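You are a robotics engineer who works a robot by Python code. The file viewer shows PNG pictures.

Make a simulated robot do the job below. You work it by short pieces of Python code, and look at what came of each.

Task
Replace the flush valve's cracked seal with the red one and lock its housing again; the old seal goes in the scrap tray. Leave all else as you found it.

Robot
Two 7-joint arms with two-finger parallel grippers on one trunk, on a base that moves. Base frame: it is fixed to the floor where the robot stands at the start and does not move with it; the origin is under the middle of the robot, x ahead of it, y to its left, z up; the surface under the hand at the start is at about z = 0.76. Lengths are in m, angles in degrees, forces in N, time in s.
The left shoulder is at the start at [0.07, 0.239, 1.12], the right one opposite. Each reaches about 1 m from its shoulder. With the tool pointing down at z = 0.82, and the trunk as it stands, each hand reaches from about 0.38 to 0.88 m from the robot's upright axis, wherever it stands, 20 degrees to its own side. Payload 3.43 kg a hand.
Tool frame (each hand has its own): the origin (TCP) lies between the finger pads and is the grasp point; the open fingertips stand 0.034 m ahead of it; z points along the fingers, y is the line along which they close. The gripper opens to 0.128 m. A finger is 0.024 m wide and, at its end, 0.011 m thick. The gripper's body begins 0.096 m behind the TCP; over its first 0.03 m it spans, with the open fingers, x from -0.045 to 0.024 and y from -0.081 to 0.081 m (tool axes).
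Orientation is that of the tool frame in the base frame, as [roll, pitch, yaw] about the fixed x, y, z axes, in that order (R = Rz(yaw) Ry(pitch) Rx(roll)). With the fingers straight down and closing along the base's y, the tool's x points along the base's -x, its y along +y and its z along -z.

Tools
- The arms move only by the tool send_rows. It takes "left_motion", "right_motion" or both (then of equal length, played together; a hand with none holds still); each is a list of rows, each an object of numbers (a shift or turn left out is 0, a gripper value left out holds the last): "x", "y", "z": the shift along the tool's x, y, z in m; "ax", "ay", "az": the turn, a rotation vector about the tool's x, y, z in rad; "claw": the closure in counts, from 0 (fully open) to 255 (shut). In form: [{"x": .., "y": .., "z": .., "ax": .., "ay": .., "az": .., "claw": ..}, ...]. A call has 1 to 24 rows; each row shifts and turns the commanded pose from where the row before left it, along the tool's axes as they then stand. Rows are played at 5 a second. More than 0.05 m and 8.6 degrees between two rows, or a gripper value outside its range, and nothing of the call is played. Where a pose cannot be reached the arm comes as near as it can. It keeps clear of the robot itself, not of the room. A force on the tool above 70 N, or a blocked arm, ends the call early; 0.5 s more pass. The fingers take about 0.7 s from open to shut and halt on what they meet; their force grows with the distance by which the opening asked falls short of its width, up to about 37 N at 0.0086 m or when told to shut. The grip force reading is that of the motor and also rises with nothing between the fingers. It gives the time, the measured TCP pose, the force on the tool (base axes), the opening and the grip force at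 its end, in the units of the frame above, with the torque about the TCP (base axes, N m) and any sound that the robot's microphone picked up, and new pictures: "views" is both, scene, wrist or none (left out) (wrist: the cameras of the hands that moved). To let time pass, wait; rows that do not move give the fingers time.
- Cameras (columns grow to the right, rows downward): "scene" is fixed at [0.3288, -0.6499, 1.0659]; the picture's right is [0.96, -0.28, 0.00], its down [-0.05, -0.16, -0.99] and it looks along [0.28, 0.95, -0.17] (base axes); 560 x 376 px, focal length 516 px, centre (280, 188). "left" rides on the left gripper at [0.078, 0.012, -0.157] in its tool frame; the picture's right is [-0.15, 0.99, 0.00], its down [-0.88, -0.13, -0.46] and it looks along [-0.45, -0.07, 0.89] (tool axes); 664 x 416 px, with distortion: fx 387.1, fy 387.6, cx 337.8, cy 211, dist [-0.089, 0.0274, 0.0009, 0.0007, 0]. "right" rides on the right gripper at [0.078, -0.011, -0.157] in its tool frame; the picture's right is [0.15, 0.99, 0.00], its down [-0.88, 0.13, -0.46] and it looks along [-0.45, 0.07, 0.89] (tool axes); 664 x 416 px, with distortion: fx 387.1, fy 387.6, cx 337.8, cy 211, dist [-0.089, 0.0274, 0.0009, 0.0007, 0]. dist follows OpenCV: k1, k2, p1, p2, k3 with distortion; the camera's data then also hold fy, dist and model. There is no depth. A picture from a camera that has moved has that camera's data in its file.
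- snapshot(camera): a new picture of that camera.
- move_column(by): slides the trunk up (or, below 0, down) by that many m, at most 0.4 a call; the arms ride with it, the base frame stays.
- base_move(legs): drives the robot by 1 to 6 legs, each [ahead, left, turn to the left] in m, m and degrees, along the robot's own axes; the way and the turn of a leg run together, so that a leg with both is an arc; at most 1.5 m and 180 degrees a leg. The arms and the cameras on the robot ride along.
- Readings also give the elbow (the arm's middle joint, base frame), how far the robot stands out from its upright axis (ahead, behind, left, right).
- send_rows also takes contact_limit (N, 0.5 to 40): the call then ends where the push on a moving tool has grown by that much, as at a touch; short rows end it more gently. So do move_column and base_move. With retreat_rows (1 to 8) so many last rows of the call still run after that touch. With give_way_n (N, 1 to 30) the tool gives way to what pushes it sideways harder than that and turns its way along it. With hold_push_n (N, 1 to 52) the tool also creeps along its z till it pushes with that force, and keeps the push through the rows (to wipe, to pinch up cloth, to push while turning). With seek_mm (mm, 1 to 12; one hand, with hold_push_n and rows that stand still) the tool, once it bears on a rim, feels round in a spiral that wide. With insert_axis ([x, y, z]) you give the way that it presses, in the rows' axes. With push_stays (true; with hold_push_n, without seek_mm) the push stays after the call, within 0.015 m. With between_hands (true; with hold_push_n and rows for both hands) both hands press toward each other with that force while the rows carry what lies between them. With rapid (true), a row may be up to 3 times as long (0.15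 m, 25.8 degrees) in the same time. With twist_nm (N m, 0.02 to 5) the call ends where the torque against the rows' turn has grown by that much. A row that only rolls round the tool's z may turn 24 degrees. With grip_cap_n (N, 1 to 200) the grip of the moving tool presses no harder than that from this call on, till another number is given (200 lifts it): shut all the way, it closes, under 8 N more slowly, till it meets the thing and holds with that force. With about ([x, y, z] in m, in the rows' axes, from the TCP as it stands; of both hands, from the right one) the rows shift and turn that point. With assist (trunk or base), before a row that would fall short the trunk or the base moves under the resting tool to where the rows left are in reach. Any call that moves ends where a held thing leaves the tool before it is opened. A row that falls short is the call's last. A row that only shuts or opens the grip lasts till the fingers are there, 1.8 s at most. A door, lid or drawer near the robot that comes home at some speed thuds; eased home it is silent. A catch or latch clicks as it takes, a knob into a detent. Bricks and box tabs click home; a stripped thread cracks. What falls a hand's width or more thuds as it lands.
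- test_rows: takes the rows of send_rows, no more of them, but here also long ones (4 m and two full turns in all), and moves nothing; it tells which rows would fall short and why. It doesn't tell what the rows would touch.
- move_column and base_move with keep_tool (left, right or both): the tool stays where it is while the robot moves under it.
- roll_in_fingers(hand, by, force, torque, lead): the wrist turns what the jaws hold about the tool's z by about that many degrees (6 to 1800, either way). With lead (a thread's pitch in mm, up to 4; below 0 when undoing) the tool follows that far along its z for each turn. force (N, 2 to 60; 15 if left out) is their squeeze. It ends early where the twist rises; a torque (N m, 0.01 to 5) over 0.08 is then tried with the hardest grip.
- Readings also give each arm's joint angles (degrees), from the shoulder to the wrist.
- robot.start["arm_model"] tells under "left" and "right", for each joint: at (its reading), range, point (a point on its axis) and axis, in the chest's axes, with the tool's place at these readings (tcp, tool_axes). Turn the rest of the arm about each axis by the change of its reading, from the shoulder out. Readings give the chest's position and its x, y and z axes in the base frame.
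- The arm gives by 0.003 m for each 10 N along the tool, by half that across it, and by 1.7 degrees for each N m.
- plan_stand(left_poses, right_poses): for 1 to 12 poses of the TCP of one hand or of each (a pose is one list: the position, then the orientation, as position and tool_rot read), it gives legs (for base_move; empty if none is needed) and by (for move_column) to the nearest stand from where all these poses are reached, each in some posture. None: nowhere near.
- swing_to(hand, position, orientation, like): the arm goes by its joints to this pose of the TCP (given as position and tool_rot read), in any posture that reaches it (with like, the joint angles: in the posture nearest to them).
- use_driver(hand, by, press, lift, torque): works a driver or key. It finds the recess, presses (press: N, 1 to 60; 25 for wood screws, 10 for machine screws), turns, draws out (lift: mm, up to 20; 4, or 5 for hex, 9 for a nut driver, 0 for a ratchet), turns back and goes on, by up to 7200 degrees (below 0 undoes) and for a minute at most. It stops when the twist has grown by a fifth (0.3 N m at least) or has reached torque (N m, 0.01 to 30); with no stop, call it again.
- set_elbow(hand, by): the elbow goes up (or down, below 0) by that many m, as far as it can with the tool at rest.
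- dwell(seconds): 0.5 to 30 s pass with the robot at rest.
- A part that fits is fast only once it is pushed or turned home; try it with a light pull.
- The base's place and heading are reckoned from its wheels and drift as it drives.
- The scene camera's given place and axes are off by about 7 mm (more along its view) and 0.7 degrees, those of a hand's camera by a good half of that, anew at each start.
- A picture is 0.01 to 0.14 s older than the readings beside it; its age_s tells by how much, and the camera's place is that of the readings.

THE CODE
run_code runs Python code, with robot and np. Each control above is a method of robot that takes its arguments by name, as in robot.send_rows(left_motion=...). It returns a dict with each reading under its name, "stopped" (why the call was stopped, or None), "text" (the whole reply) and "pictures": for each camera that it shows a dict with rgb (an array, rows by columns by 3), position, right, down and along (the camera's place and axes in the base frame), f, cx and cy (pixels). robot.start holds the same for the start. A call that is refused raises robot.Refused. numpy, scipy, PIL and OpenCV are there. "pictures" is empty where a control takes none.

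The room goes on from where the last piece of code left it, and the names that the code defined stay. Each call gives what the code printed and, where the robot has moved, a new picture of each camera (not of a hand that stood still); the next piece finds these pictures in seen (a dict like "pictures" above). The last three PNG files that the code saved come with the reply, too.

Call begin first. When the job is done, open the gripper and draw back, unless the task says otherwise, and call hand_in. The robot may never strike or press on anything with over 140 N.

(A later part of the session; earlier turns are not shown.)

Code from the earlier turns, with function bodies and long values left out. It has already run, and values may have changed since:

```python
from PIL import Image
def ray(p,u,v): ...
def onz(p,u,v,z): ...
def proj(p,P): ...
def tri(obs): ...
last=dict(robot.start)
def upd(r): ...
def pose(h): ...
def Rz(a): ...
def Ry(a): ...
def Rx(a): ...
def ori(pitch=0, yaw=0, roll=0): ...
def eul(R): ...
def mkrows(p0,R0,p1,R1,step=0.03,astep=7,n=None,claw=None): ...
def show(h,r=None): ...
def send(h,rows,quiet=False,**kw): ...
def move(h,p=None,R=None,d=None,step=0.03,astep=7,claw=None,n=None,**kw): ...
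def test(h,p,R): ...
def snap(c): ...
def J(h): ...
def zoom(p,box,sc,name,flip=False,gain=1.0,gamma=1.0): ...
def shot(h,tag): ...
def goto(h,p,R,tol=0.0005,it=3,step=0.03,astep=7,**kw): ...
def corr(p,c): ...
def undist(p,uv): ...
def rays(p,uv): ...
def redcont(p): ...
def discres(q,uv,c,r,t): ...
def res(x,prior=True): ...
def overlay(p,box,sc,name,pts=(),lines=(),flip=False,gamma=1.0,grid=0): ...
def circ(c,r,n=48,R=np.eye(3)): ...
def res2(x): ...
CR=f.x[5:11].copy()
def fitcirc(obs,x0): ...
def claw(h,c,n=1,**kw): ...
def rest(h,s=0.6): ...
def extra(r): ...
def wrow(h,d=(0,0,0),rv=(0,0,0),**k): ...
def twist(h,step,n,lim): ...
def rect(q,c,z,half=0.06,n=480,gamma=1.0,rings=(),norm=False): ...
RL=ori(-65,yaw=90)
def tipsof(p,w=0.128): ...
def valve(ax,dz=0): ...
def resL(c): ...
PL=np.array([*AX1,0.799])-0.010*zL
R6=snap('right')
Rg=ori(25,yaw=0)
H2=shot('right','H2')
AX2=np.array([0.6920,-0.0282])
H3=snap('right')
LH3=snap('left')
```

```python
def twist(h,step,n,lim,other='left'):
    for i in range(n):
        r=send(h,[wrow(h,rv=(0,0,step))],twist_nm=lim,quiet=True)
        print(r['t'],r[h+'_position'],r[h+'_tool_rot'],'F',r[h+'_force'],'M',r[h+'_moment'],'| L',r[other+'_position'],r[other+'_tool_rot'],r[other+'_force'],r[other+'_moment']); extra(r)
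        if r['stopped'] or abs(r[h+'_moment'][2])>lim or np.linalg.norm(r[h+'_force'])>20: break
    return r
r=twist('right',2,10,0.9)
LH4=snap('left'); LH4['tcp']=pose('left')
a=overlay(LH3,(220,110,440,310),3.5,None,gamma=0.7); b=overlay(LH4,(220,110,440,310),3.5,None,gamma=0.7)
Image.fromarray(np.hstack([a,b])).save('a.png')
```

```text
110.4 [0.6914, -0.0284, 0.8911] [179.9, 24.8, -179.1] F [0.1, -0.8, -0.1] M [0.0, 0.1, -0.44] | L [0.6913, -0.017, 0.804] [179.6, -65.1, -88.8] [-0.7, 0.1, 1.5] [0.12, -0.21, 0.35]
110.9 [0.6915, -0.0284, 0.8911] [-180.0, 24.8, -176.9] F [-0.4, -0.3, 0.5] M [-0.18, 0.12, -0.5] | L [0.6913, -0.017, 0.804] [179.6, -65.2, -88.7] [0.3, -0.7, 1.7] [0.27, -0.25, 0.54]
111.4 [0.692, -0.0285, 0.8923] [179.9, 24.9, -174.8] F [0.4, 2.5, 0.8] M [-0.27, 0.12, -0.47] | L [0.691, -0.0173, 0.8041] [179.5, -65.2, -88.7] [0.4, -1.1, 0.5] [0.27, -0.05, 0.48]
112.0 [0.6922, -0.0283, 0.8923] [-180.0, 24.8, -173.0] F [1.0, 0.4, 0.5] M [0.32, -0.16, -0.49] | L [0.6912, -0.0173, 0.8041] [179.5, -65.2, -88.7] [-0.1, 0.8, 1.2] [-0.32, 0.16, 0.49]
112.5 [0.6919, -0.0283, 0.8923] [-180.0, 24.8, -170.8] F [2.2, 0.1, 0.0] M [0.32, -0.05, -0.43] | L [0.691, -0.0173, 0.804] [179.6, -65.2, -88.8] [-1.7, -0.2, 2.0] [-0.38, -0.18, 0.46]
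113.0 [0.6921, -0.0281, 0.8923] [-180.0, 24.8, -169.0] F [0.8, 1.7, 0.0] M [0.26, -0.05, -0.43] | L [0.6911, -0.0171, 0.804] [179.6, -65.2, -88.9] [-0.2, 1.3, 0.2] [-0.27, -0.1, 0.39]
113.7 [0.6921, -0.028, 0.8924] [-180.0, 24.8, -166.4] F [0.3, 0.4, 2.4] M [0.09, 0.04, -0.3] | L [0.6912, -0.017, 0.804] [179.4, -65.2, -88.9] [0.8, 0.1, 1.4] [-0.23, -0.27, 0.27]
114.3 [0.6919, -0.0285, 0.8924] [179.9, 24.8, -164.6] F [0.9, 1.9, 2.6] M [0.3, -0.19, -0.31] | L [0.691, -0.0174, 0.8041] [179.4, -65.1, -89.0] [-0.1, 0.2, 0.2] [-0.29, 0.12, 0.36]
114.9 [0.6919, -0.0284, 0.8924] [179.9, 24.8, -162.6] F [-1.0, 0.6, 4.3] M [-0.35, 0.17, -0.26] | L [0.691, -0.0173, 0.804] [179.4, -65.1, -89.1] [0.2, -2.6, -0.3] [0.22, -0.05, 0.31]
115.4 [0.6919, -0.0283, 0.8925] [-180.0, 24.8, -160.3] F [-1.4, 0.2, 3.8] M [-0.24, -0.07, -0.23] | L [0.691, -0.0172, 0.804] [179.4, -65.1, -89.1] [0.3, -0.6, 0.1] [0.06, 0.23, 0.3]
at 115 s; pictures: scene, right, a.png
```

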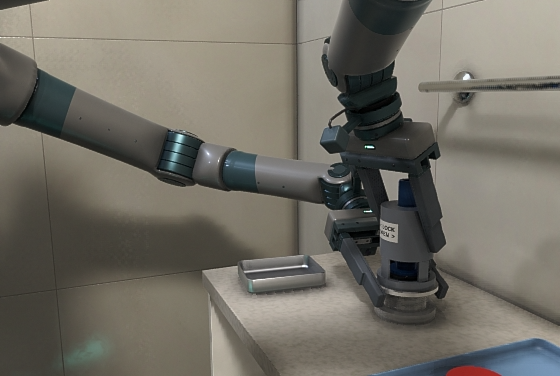

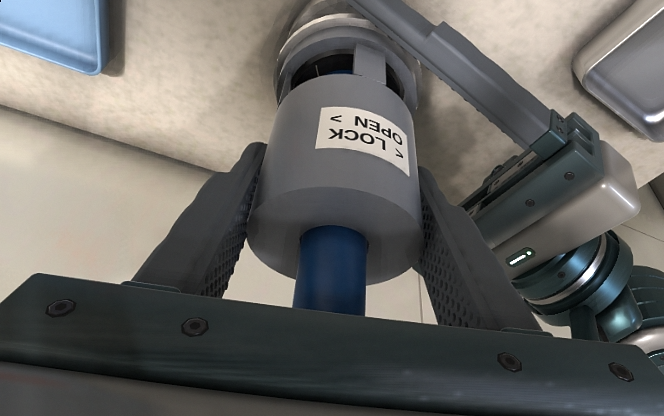

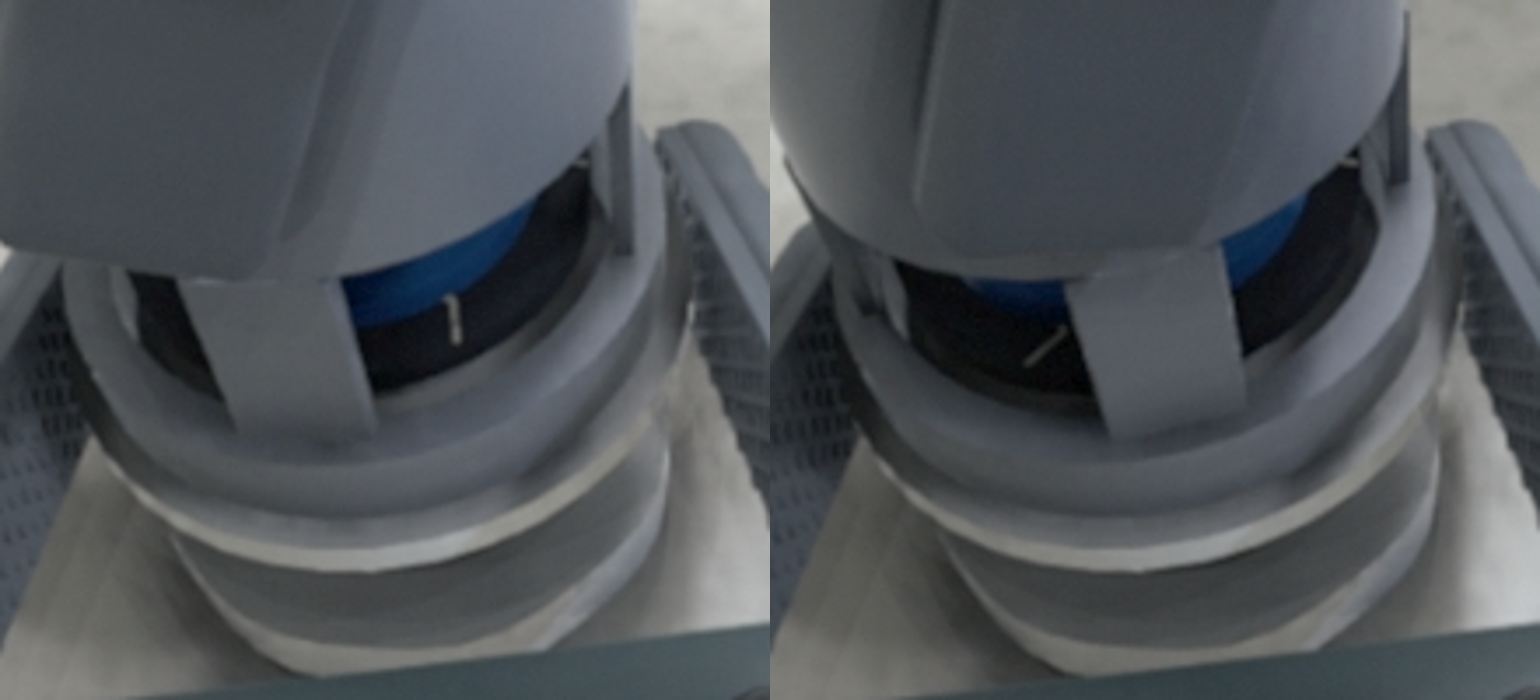

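```python
r=twist('right',2,12,0.6); J('right')
LH5=snap('left'); LH5['tcp']=pose('left')
a=overlay(LH4,(220,110,440,310),3.5,None,gamma=0.7); b=overlay(LH5,(220,110,440,310),3.5,None,gamma=0.7)
Image.fromarray(np.hstack([a,b])).save('a.png')
```

```text
116.0 [0.6919, -0.0282, 0.8925] [180.0, 24.7, -158.4] F [-0.5, -0.2, 5.2] M [0.08, 0.01, -0.19] | L [0.691, -0.0172, 0.804] [179.5, -65.2, -89.1] [0.3, -0.1, 0.8] [-0.19, -0.28, 0.21]
116.7 [0.6918, -0.0283, 0.8926] [180.0, 24.8, -156.5] F [1.5, 3.1, 3.9] M [0.04, 0.1, -0.15] | L [0.691, -0.0173, 0.804] [179.5, -65.2, -89.2] [-0.3, -0.5, 1.5] [-0.16, -0.31, 0.2]
117.3 [0.6916, -0.0285, 0.8926] [179.9, 24.9, -154.2] F [1.8, 1.7, 0.9] M [0.1, 0.07, -0.06] | L [0.6909, -0.0174, 0.804] [179.5, -65.1, -89.4] [-0.4, -0.7, 1.4] [-0.05, -0.23, 0.15]
117.9 [0.6915, -0.0285, 0.8926] [-180.0, 24.8, -152.1] F [3.8, 1.5, 3.9] M [0.17, 0.06, -0.02] | L [0.6908, -0.0175, 0.804] [179.6, -65.1, -89.5] [-1.5, -0.6, 1.9] [-0.23, -0.26, 0.05]
118.4 [0.6916, -0.0283, 0.8927] [179.9, 24.8, -150.3] F [-0.4, 1.1, 2.4] M [-0.39, 0.2, -0.05] | L [0.6908, -0.0173, 0.804] [179.5, -65.1, -89.5] [-0.5, 0.0, 1.3] [0.23, -0.19, 0.08]
118.8 [0.6916, -0.0282, 0.8927] [-180.0, 24.7, -148.3] F [0.3, 0.6, 2.9] M [-0.31, -0.03, -0.03] | L [0.6909, -0.0172, 0.804] [179.6, -65.1, -89.5] [-0.3, 0.1, -0.2] [0.16, 0.12, 0.06]
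119.5 [0.6916, -0.0281, 0.8927] [-180.0, 24.8, -146.0] F [-0.1, -0.1, 3.1] M [-0.3, -0.03, -0.04] | L [0.6908, -0.0171, 0.804] [179.5, -65.1, -89.5] [0.3, -1.2, 0.3] [0.17, 0.28, 0.1]
120.1 [0.6916, -0.0283, 0.8928] [180.0, 24.8, -144.1] F [0.2, 1.8, 3.2] M [-0.41, 0.14, -0.05] | L [0.6908, -0.0173, 0.804] [179.5, -65.1, -89.4] [-0.5, -1.7, 0.9] [0.29, -0.01, 0.11]
120.7 [0.6916, -0.0282, 0.8928] [180.0, 24.8, -142.3] F [-0.5, 0.9, 4.3] M [-0.22, 0.09, -0.05] | L [0.6909, -0.0173, 0.804] [179.5, -65.1, -89.4] [0.1, -0.1, 0.9] [0.2, -0.22, 0.1]
121.2 [0.6917, -0.0281, 0.8928] [-179.9, 24.8, -140.2] F [-0.9, 0.1, 4.4] M [-0.28, 0.05, -0.07] | L [0.6909, -0.0172, 0.804] [179.5, -65.1, -89.4] [1.0, -0.4, 0.8] [0.19, 0.17, 0.12]
121.7 [0.6918, -0.0279, 0.8923] [-179.8, 24.8, -138.2] F [-0.2, -1.0, 3.9] M [0.15, -0.14, -0.08] | L [0.6909, -0.0172, 0.804] [179.5, -65.1, -89.4] [0.5, 1.4, 1.5] [-0.29, 0.23, 0.08]
122.2 [0.6918, -0.028, 0.8923] [180.0, 24.8, -136.2] F [0.6, 0.1, 3.6] M [0.03, 0.04, -0.01] | L [0.6909, -0.0172, 0.804] [179.5, -65.1, -89.4] [0.3, 0.5, 0.8] [-0.1, -0.27, 0.03]
right [100.4, 24.8, -107.6, 96.2, 85.2, -53.8, 30.7] [0.4659, -0.3938, 1.1852]
at 122 s; pictures: scene, right, a.png
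```

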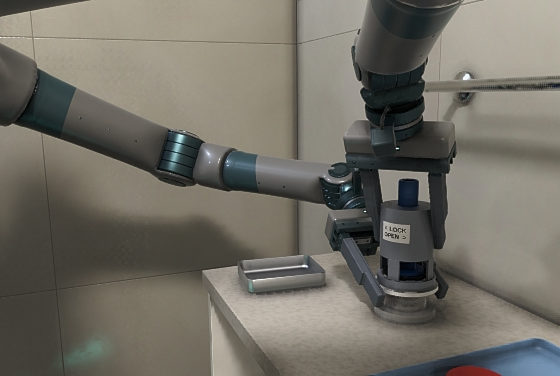

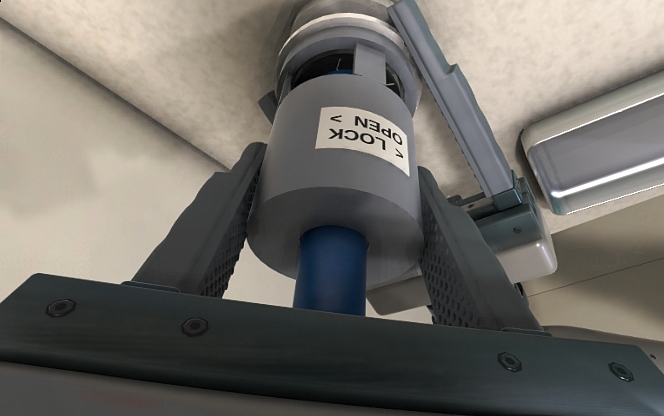

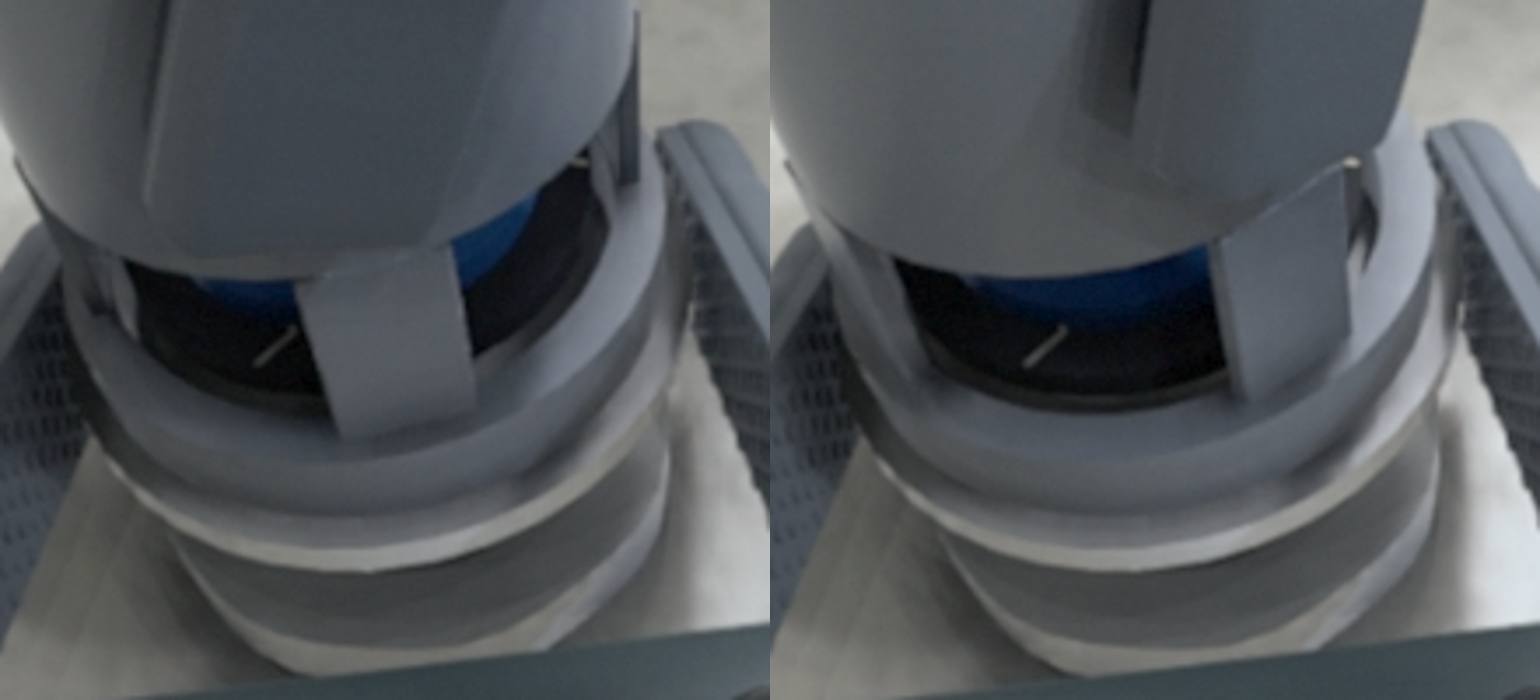

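```python
for i in range(5):
    r=send('right',[wrow('right',d=(0,0,0.0012))],contact_limit=6); show('left')
    if r['stopped'] or r['right_force'][2]<-6: break
rest('right')
LH6=snap('left'); LH6['tcp']=pose('left')
a=overlay(LH5,(220,110,440,310),3.5,None,gamma=0.7); b=overlay(LH6,(220,110,440,310),3.5,None,gamma=0.7)
Image.fromarray(np.hstack([a,b])).save('a.png')
```

```text
right t 122.5 p [0.6918, -0.028, 0.8923] rot [-179.9, 24.7, -136.1] F [1.5, 0.3, 1.9] M [0.27, -0.27, -0.03] w 0.0715 gf 36.5 stop: None
left t 122.5 p [0.6909, -0.0173, 0.804] rot [179.5, -65.1, -89.4] F [-0.7, -0.3, -0.5] M [-0.31, 0.12, 0.1] w 0.0859 gf 35.1 stop: None
right t 123.1 p [0.6919, -0.028, 0.8923] rot [-179.9, 24.7, -136.1] F [1.1, 0.0, -1.8] M [0.21, -0.12, 0.08] w 0.0715 gf 36.0 stop: None
left t 123.1 p [0.691, -0.0173, 0.804] rot [179.5, -65.2, -89.5] F [-0.6, -0.5, 0.9] M [-0.24, -0.04, -0.03] w 0.0859 gf 35.9 stop: None
right t 123.4 p [0.6919, -0.0283, 0.8924] rot [180.0, 24.7, -136.1] F [0.7, -0.1, -3.3] M [0.15, -0.03, -0.02] w 0.0715 gf 36.1 stop: None
left t 123.4 p [0.691, -0.0175, 0.8041] rot [179.4, -65.2, -89.4] F [-1.4, -0.3, 1.8] M [-0.19, -0.07, 0.02] w 0.0859 gf 35.7 stop: None
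right t 124.0 p [0.6916, -0.029, 0.8931] rot [180.0, 24.7, -136.1] F [-0.4, 0.5, -7.0] M [0.06, -0.04, 0.03] w 0.0715 gf 35.7 stop: None
left t 124.0 p [0.6917, -0.0178, 0.805] rot [179.4, -65.2, -89.4] F [-1.1, -0.2, 3.4] M [-0.1, -0.03, -0.01] w 0.0859 gf 35.9 stop: None
right t 124.6 p [0.6916, -0.0293, 0.8933] rot [179.8, 24.8, -136.1] F [-0.2, 1.5, -7.0] M [0.0, 0.0, 0.01] w 0.0715 gf 35.8 stop: None
at 125 s; pictures: scene, a.png
```

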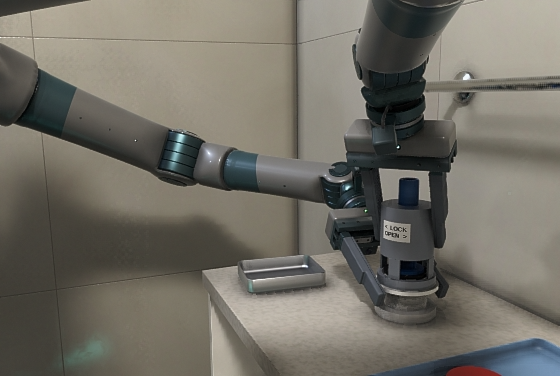

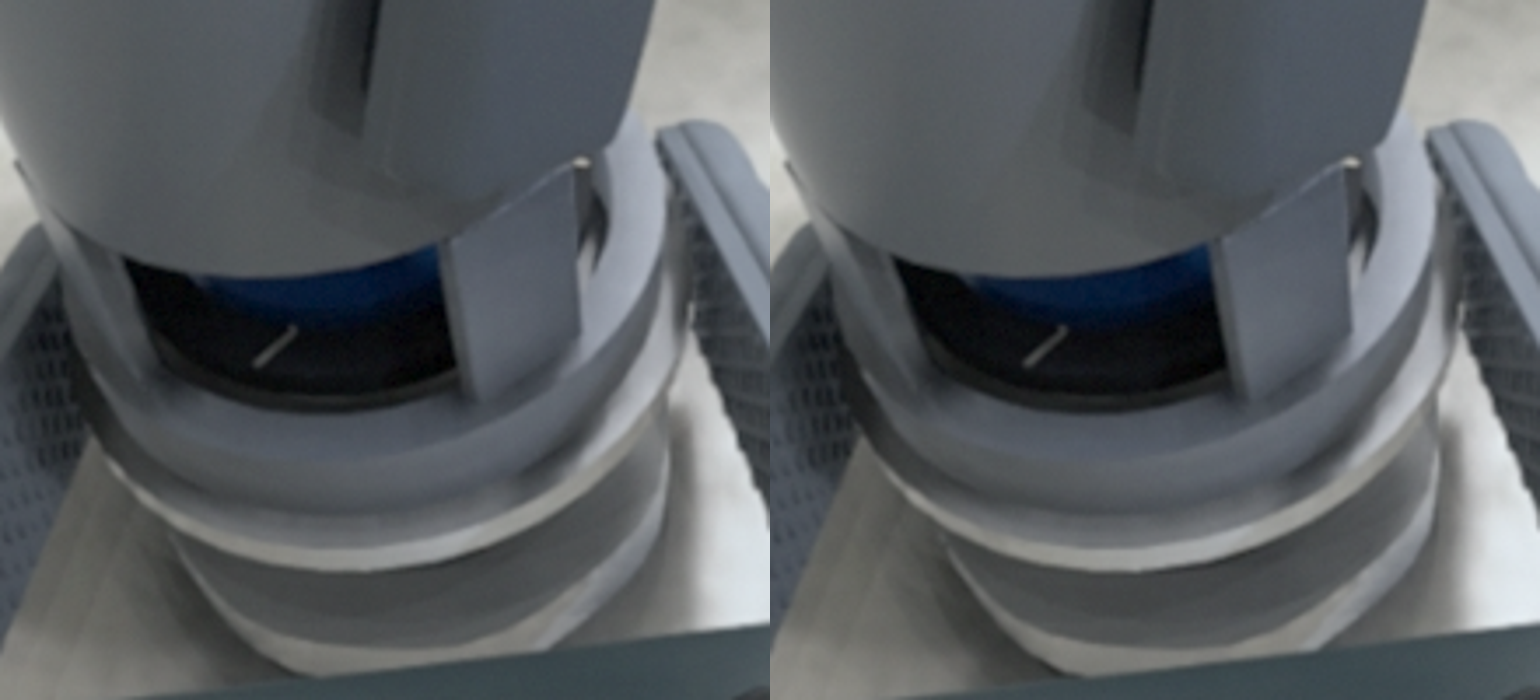

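```python
send('right',[wrow('right',d=(0,0,-0.0015))]*2+[dict(x=0)]*2); show('left')
yaw_a=last['right_tool_rot'][2]
claw('right',105); claw('right',80)
move('right',[0.6917,-0.0282,0.892],ori(25,yaw=20),quiet=True)
goto('right',[0.6917,-0.0282,0.892],ori(25,yaw=-3),tol=0.0008)
claw('right',100,quiet=True); claw('right',114); claw('right',255); rest('right'); show('left')
H4=snap('right'); H4['tcp']=pose('right'); yaw_b=last['right_tool_rot'][2]
r=twist('right',2,14,0.5); J('right')
```

```text
right t 125.5 p [0.6923, -0.0292, 0.8907] rot [179.7, 24.8, -136.1] F [-0.8, 0.7, -4.5] M [0.1, 0.02, 0.02] w 0.0715 gf 35.8 stop: None
left t 125.5 p [0.6925, -0.0177, 0.8042] rot [179.2, -65.0, -89.3] F [1.5, -0.6, 2.3] M [-0.03, 0.09, -0.01] w 0.0859 gf 35.8 stop: None
right t 127.2 p [0.6919, -0.028, 0.8943] rot [179.9, 24.8, -136.1] F [0.8, -0.1, 0.1] M [-0.02, -0.03, -0.04] w 0.0752 gf 0.0 stop: None
right t 127.8 p [0.6919, -0.0282, 0.8931] rot [179.9, 24.8, -136.1] F [0.5, 0.2, 1.0] M [-0.01, 0.02, 0.03] w 0.0882 gf 0.1 stop: None
right t 131.9 p [0.6915, -0.0278, 0.8906] rot [-179.7, 25.2, 177.0] F [0.4, -0.1, 0.0] M [0.03, 0.03, 0.0] w 0.0882 gf 0.0 stop: None
right t 133.0 p [0.6905, -0.0281, 0.8912] rot [-179.9, 25.1, 176.9] F [0.5, -0.8, 0.4] M [0.04, -0.04, 0.01] w 0.0719 gf 5.8 stop: None
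right t 133.8 p [0.6906, -0.0279, 0.8913] rot [-179.8, 25.1, 176.9] F [-0.8, -3.1, 0.3] M [-0.19, 0.01, -0.01] w 0.0715 gf 35.4 stop: None
right t 134.4 p [0.6906, -0.0276, 0.8913] rot [-179.9, 25.1, 176.9] F [-1.3, -2.2, 0.9] M [-0.18, -0.1, -0.05] w 0.0715 gf 35.4 stop: None
left t 134.4 p [0.6919, -0.0175, 0.8048] rot [179.4, -65.1, -89.5] F [0.3, 0.7, -0.7] M [0.11, 0.12, 0.08] w 0.0859 gf 36.8 stop: None
135.0 [0.6907, -0.0276, 0.8913] [-179.8, 25.1, 178.7] F [-0.3, -2.0, 0.6] M [0.18, 0.03, 0.01] | L [0.6919, -0.0174, 0.8049] [179.4, -65.0, -89.4] [0.3, 2.4, -0.5] [-0.21, -0.21, 0.01]
135.7 [0.6912, -0.0279, 0.8901] [-179.7, 25.2, -179.0] F [-0.9, -1.4, 0.8] M [-0.33, 0.1, -0.06] | L [0.6919, -0.0174, 0.8049] [179.3, -65.1, -89.4] [1.0, 0.3, 1.1] [0.34, -0.14, 0.03]
136.2 [0.6913, -0.0279, 0.8901] [-179.7, 25.1, -176.9] F [-0.3, -2.4, -0.1] M [-0.06, -0.14, -0.09] | L [0.6919, -0.0175, 0.8049] [179.3, -65.0, -89.4] [1.2, 1.9, 1.3] [-0.01, 0.22, 0.09]
136.7 [0.6915, -0.0277, 0.8903] [-179.6, 25.1, -175.0] F [0.2, -1.3, 0.1] M [0.28, 0.05, 0.0] | L [0.692, -0.0174, 0.805] [179.3, -65.0, -89.1] [0.3, 2.6, 0.9] [-0.27, -0.14, 0.06]
137.2 [0.6913, -0.0281, 0.8901] [-179.8, 25.0, -173.0] F [-0.6, -2.0, 0.6] M [-0.37, 0.06, -0.05] | L [0.692, -0.0175, 0.8049] [179.4, -64.9, -89.4] [0.9, 1.6, 0.4] [0.34, -0.11, 0.02]
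137.7 [0.6915, -0.0282, 0.8913] [-179.8, 24.9, -171.0] F [-3.5, -2.2, -1.0] M [0.05, -0.13, -0.05] | L [0.6922, -0.0175, 0.805] [179.2, -64.9, -89.0] [2.9, 2.5, 0.0] [-0.12, 0.31, 0.12]
138.2 [0.6912, -0.0287, 0.8912] [-179.9, 25.0, -169.1] F [-2.2, -1.2, -0.2] M [0.06, -0.01, -0.04] | L [0.6921, -0.0177, 0.8049] [179.4, -64.8, -89.4] [1.5, 1.3, -0.1] [-0.12, -0.01, 0.09]
138.7 [0.6913, -0.0282, 0.8914] [-179.7, 24.9, -167.1] F [-3.1, -2.4, 0.6] M [-0.2, -0.05, -0.04] | L [0.6921, -0.0175, 0.805] [179.2, -65.0, -89.0] [2.6, 2.2, -0.5] [0.08, 0.21, 0.09]
139.3 [0.6913, -0.0284, 0.8913] [180.0, 25.0, -165.0] F [-1.9, -1.3, 0.2] M [-0.43, 0.11, -0.06] | L [0.6921, -0.0175, 0.8049] [179.3, -64.9, -89.2] [2.1, 1.5, 1.6] [0.32, -0.04, 0.06]
139.8 [0.6913, -0.0283, 0.8914] [-179.8, 24.9, -163.1] F [-1.8, -1.3, 0.0] M [0.02, -0.14, -0.06] | L [0.6921, -0.0175, 0.805] [179.3, -64.9, -89.2] [3.1, 2.5, 0.8] [-0.1, 0.25, 0.11]
140.3 [0.6918, -0.0279, 0.8916] [-179.8, 24.7, -161.1] F [-1.8, -1.7, 0.3] M [0.0, 0.13, 0.0] | L [0.6929, -0.0167, 0.8037] [178.9, -65.0, -88.8] [2.0, 1.9, 1.7] [0.02, -0.09, 0.08]
140.8 [0.6913, -0.0284, 0.8914] [-179.8, 25.1, -159.2] F [-3.5, -2.6, 1.0] M [-0.27, 0.11, -0.04] | L [0.6928, -0.0168, 0.8035] [179.5, -64.8, -89.4] [1.9, 2.1, 0.4] [0.31, 0.07, 0.1]
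141.3 [0.6913, -0.0285, 0.8914] [-179.8, 25.1, -157.2] F [-1.6, -1.8, 0.5] M [0.32, -0.08, -0.03] | L [0.6926, -0.017, 0.8035] [179.4, -65.0, -89.2] [1.9, 1.8, -0.7] [-0.38, 0.01, 0.09]
141.8 [0.6914, -0.0282, 0.8916] [-179.6, 24.8, -155.2] F [-2.7, -1.7, 0.3] M [-0.37, 0.06, -0.04] | L [0.6926, -0.0168, 0.8036] [179.3, -65.0, -89.1] [2.9, 0.2, 1.5] [0.31, -0.03, 0.04]
right [102.0, 21.9, -109.3, 98.5, 77.1, -59.1, 57.6] [0.4695, -0.3712, 1.1949]
at 142 s; pictures: scene, right
```

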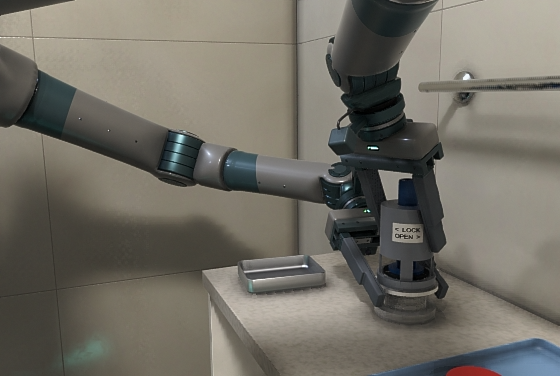

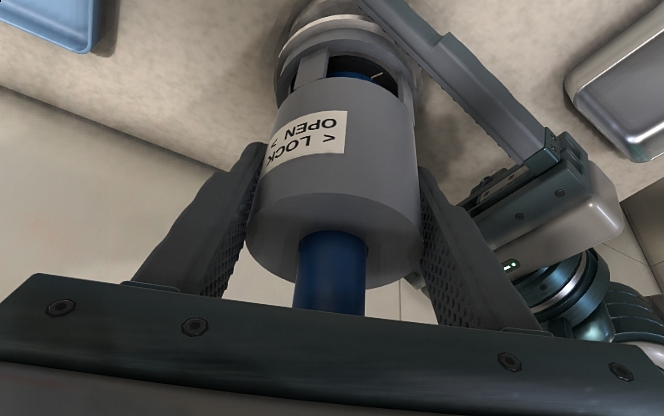

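```python
def both():
    r=last; print(r['t'],r['right_position'],r['right_tool_rot'],'F',r['right_force'],'M',r['right_moment'],'| L',r['left_position'],r['left_force'],r['left_moment'])
for i in range(5):
    r=send('right',[wrow('right',d=(0,0,0.0012)),dict(x=0)],quiet=True); both(); extra(r)
    if r['right_force'][2]<-5.5: break
LH7=snap('left'); LH7['tcp']=pose('left')
a=overlay(LH6,(220,110,440,310),3.5,None,gamma=0.7); b=overlay(LH7,(220,110,440,310),3.5,None,gamma=0.7)
Image.fromarray(np.hstack([a,b])).save('a.png')
```

```text
142.2 [0.6914, -0.028, 0.8916] [-179.6, 24.8, -155.1] F [-1.9, -2.8, -1.9] M [-0.22, -0.02, -0.04] | L [0.6926, -0.0168, 0.8037] [1.5, 1.8, 0.3] [0.0, 0.22, 0.1]
142.8 [0.6918, -0.0287, 0.8918] [-179.7, 24.8, -155.1] F [-1.2, 0.1, -5.5] M [-0.12, 0.19, 0.05] | L [0.6928, -0.018, 0.8046] [1.3, -0.7, 2.4] [0.14, 0.0, -0.02]
143.2 [0.6918, -0.0275, 0.8921] [-179.6, 24.7, -155.2] F [-3.0, -2.0, -5.5] M [-0.01, -0.08, -0.01] | L [0.6917, -0.0186, 0.806] [2.8, 0.6, 2.8] [-0.07, 0.21, 0.03]
143.7 [0.6922, -0.0285, 0.8922] [-179.5, 24.7, -155.1] F [-1.5, -0.8, -8.6] M [-0.02, 0.0, 0.01] | L [0.6929, -0.0175, 0.8067] [1.0, 1.7, 6.3] [-0.16, 0.18, 0.06]
at 144 s; pictures: scene, a.png
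```

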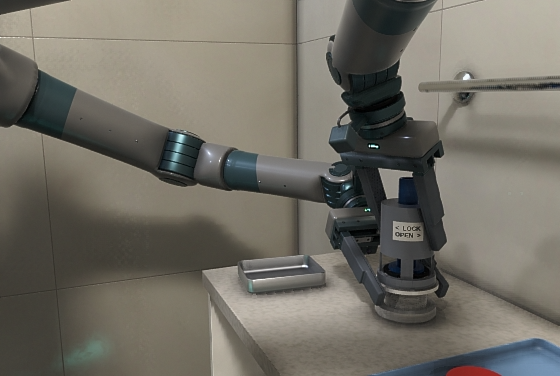

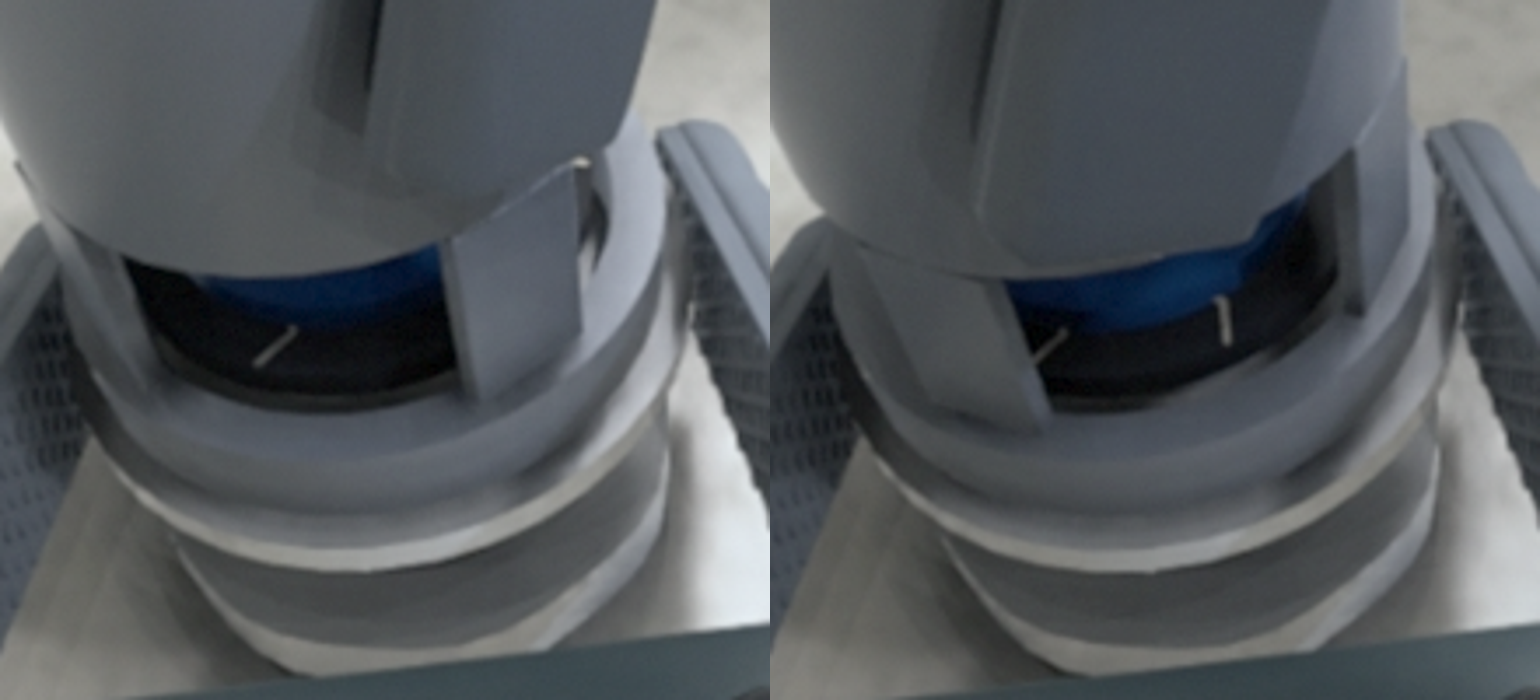

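```python
send('right',[wrow('right',d=(0,0,-0.0008))],quiet=True)
for i in range(13):
    r=send('right',[wrow('right',rv=(0,0,2))],twist_nm=0.5,quiet=True); both(); extra(r)
    if r['stopped'] or abs(r['right_moment'][2])>0.45 or (r['right_force'][2]>-2.2 and r['right_position'][2]>0.8945): break
LH8=snap('left'); LH8['tcp']=pose('left')
a=overlay(LH7,(220,110,440,310),3.5,None,gamma=0.7); b=overlay(LH8,(220,110,440,310),3.5,None,gamma=0.7)
Image.fromarray(np.hstack([a,b])).save('a.png')
```

```text
144.9 [0.6924, -0.0282, 0.892] [-179.7, 24.8, -153.0] F [-2.0, -1.7, -7.9] M [-0.01, 0.06, -0.07] | L [0.6932, -0.0171, 0.8065] [2.3, 2.7, 4.4] [-0.2, 0.1, 0.09]
145.4 [0.692, -0.0285, 0.8919] [-179.6, 24.9, -151.1] F [0.0, -2.2, -8.0] M [-0.32, 0.19, -0.06] | L [0.6929, -0.0173, 0.8063] [0.9, 0.8, 5.0] [0.17, -0.13, 0.06]
145.9 [0.6924, -0.0287, 0.8918] [-179.8, 24.9, -149.2] F [-3.4, -1.5, -7.3] M [-0.12, 0.01, -0.08] | L [0.6931, -0.0174, 0.8062] [3.2, 2.2, 3.9] [-0.04, 0.22, 0.06]
146.4 [0.6912, -0.0278, 0.8922] [-179.7, 25.1, -147.2] F [-0.2, -1.6, -7.3] M [0.04, 0.14, -0.07] | L [0.6911, -0.0176, 0.8056] [0.2, 1.4, 2.8] [-0.17, -0.14, 0.07]
147.0 [0.6931, -0.0277, 0.8924] [-179.8, 24.8, -144.9] F [-2.9, -1.9, -7.7] M [0.11, 0.08, -0.05] | L [0.6914, -0.0176, 0.8057] [1.6, 1.4, 4.6] [-0.21, 0.05, 0.08]
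147.7 [0.6932, -0.0276, 0.8925] [-179.8, 24.9, -143.1] F [-1.7, -0.1, -8.7] M [-0.29, 0.15, -0.01] | L [0.6916, -0.0173, 0.8057] [1.2, 0.8, 5.7] [0.22, -0.04, 0.02]
148.3 [0.692, -0.0282, 0.8928] [-179.6, 24.9, -141.0] F [-0.2, -1.9, -6.1] M [0.19, 0.09, -0.03] | L [0.6912, -0.0176, 0.8057] [0.8, 1.3, 4.2] [-0.36, 0.02, 0.09]
148.8 [0.6923, -0.0286, 0.8926] [-179.8, 24.9, -139.3] F [-1.7, -0.9, -6.8] M [0.02, 0.18, -0.05] | L [0.6913, -0.0177, 0.8055] [1.5, 1.5, 4.0] [-0.09, -0.08, 0.03]
149.4 [0.6925, -0.0281, 0.8926] [-179.8, 24.8, -137.1] F [-1.6, -1.3, -7.8] M [-0.02, 0.26, 0.01] | L [0.6915, -0.0174, 0.8054] [1.1, 1.3, 3.5] [-0.09, -0.04, 0.06]
150.0 [0.6919, -0.0281, 0.8952] [-179.5, 25.5, -135.0] F [-0.6, -0.3, -0.9] M [0.01, 0.0, 0.01] | L [0.691, -0.018, 0.8043] [-1.0, 0.5, 2.2] [0.05, -0.04, 0.03]
at 150 s; pictures: scene, right, a.png
```

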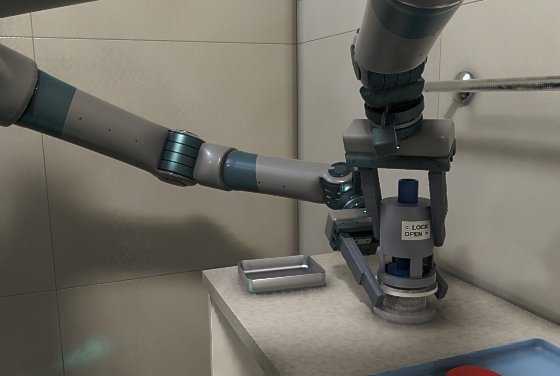

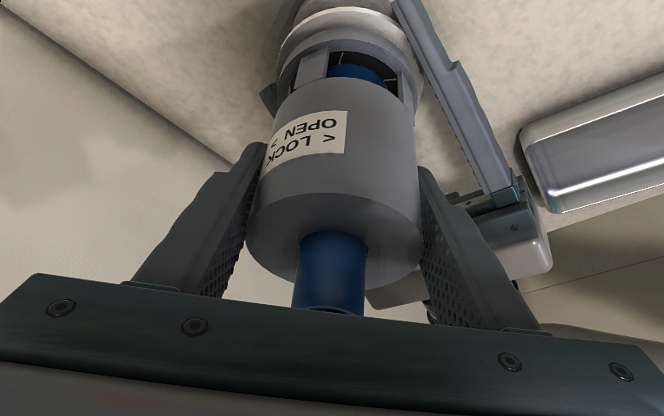

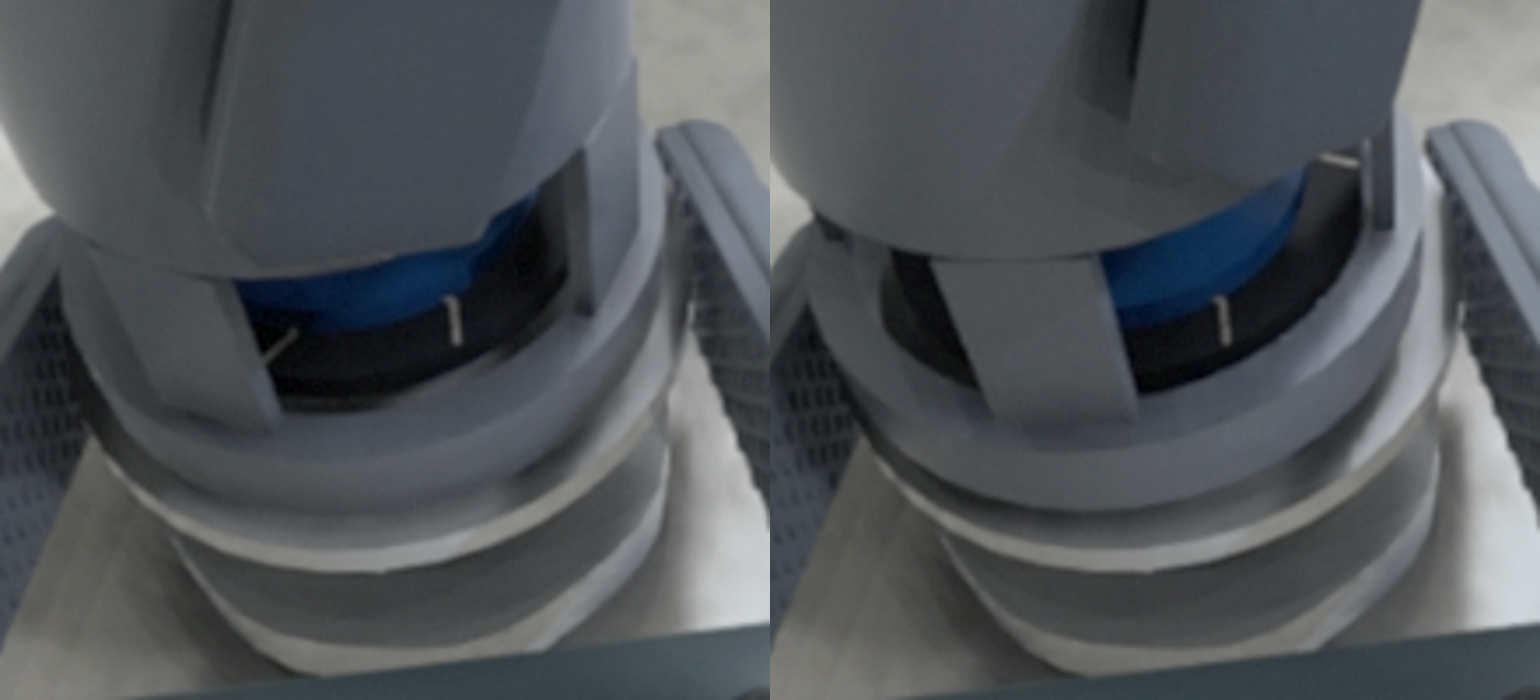

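```python
REL=pose('right')
r=send('right',[wrow('right',d=(0,0,0.003))]*6,contact_limit=4); both()
LH9=snap('left'); LH9['tcp']=pose('left')
overlay(LH9,(200,70,460,310),4,'a.png',gamma=0.7)
zoom(snap('scene'),(350,160,470,335),5,'b.png',gamma=0.8)
```

```text
right t 151.6 p [0.6913, -0.0275, 0.9126] rot [-179.5, 25.5, -134.9] F [0.0, -0.4, -0.4] M [0.01, 0.04, -0.02] w 0.0715 gf 34.8 stop: None
151.6 [0.6913, -0.0275, 0.9126] [-179.5, 25.5, -134.9] F [0.0, -0.4, -0.4] M [0.01, 0.04, -0.02] | L [0.6914, -0.018, 0.8043] [0.0, -0.2, 0.1] [0.05, 0.03, 0.01]
at 152 s; pictures: scene, right, a.png, b.png
```

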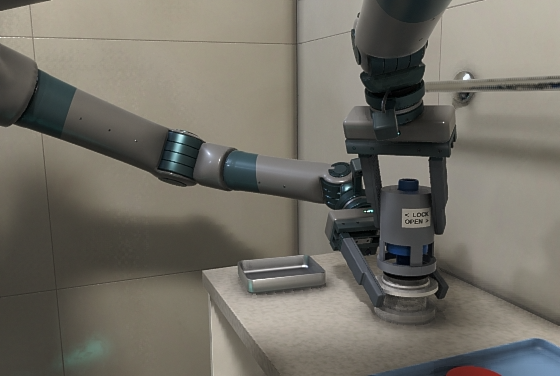

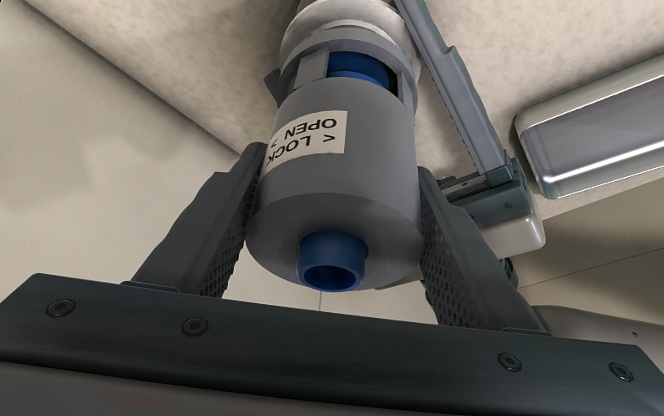

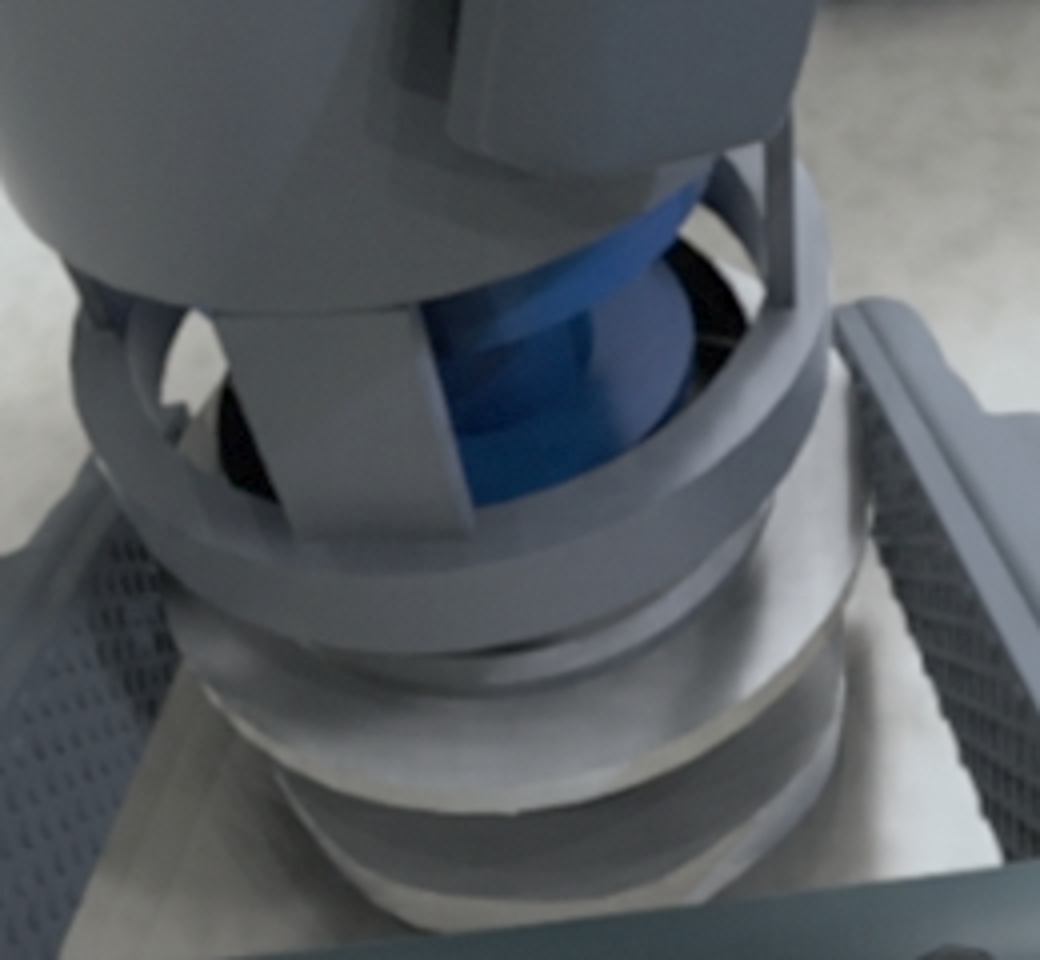

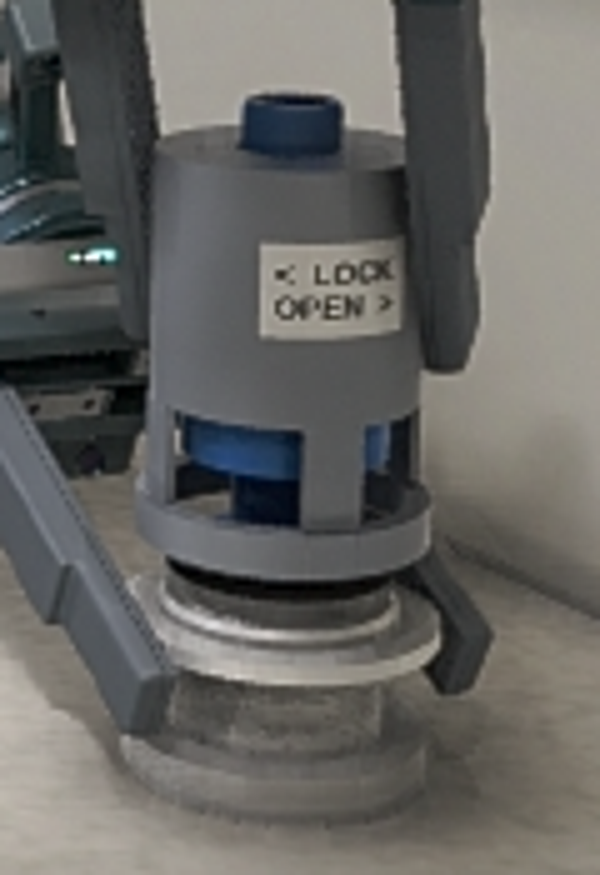

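```python
r=send('right',[wrow('right',d=(0,0,0.004))]*6,contact_limit=3)
p0,R0=pose('right')
Rh=Rz(-30)@R0
if not r['stopped']: r=move('right',[0.6915,-0.028,0.975],Rh,step=0.005,astep=4,contact_limit=3)
Sm=snap('scene')
if not r['stopped']: r=move('right',[0.6915,-0.028,1.06],Rh,step=0.005,contact_limit=3)
rest('right'); J('right')
a=overlay(Sm,(340,50,480,335),3.5,None,gamma=0.8); b=overlay(snap('scene'),(340,50,480,335),3.5,None,gamma=0.8)
Image.fromarray(np.hstack([a,b])).save('a.png')
LB=snap('left'); LB['tcp']=pose('left'); overlay(LB,(150,0,480,310),3.5,'b.png',gamma=0.8)
```

```text
right t 153.2 p [0.6934, -0.027, 0.9364] rot [-179.5, 25.5, -134.9] F [0.0, -0.5, -0.2] M [0.01, -0.01, 0.03] w 0.0715 gf 35.7 stop: None
right t 155.3 p [0.6889, -0.0276, 0.9753] rot [-179.4, 25.5, -164.8] F [0.2, 0.1, -0.3] M [-0.01, 0.01, 0.02] w 0.0715 gf 35.1 stop: None
right t 159.1 p [0.6925, -0.029, 1.0583] rot [-179.4, 25.5, -164.8] F [-0.5, 0.3, -1.1] M [-0.01, -0.01, 0.0] w 0.0715 gf 35.0 stop: None
right t 159.7 p [0.6924, -0.0292, 1.0584] rot [-179.4, 25.5, -164.8] F [0.1, 0.0, -0.4] M [-0.01, 0.03, 0.04] w 0.0715 gf 34.9 stop: None
right [116.1, 20.4, -104.3, 94.4, 91.7, -70.3, 59.6] [0.4459, -0.3605, 1.3003]
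at 160 s; pictures: scene, right, a.png, b.png
```

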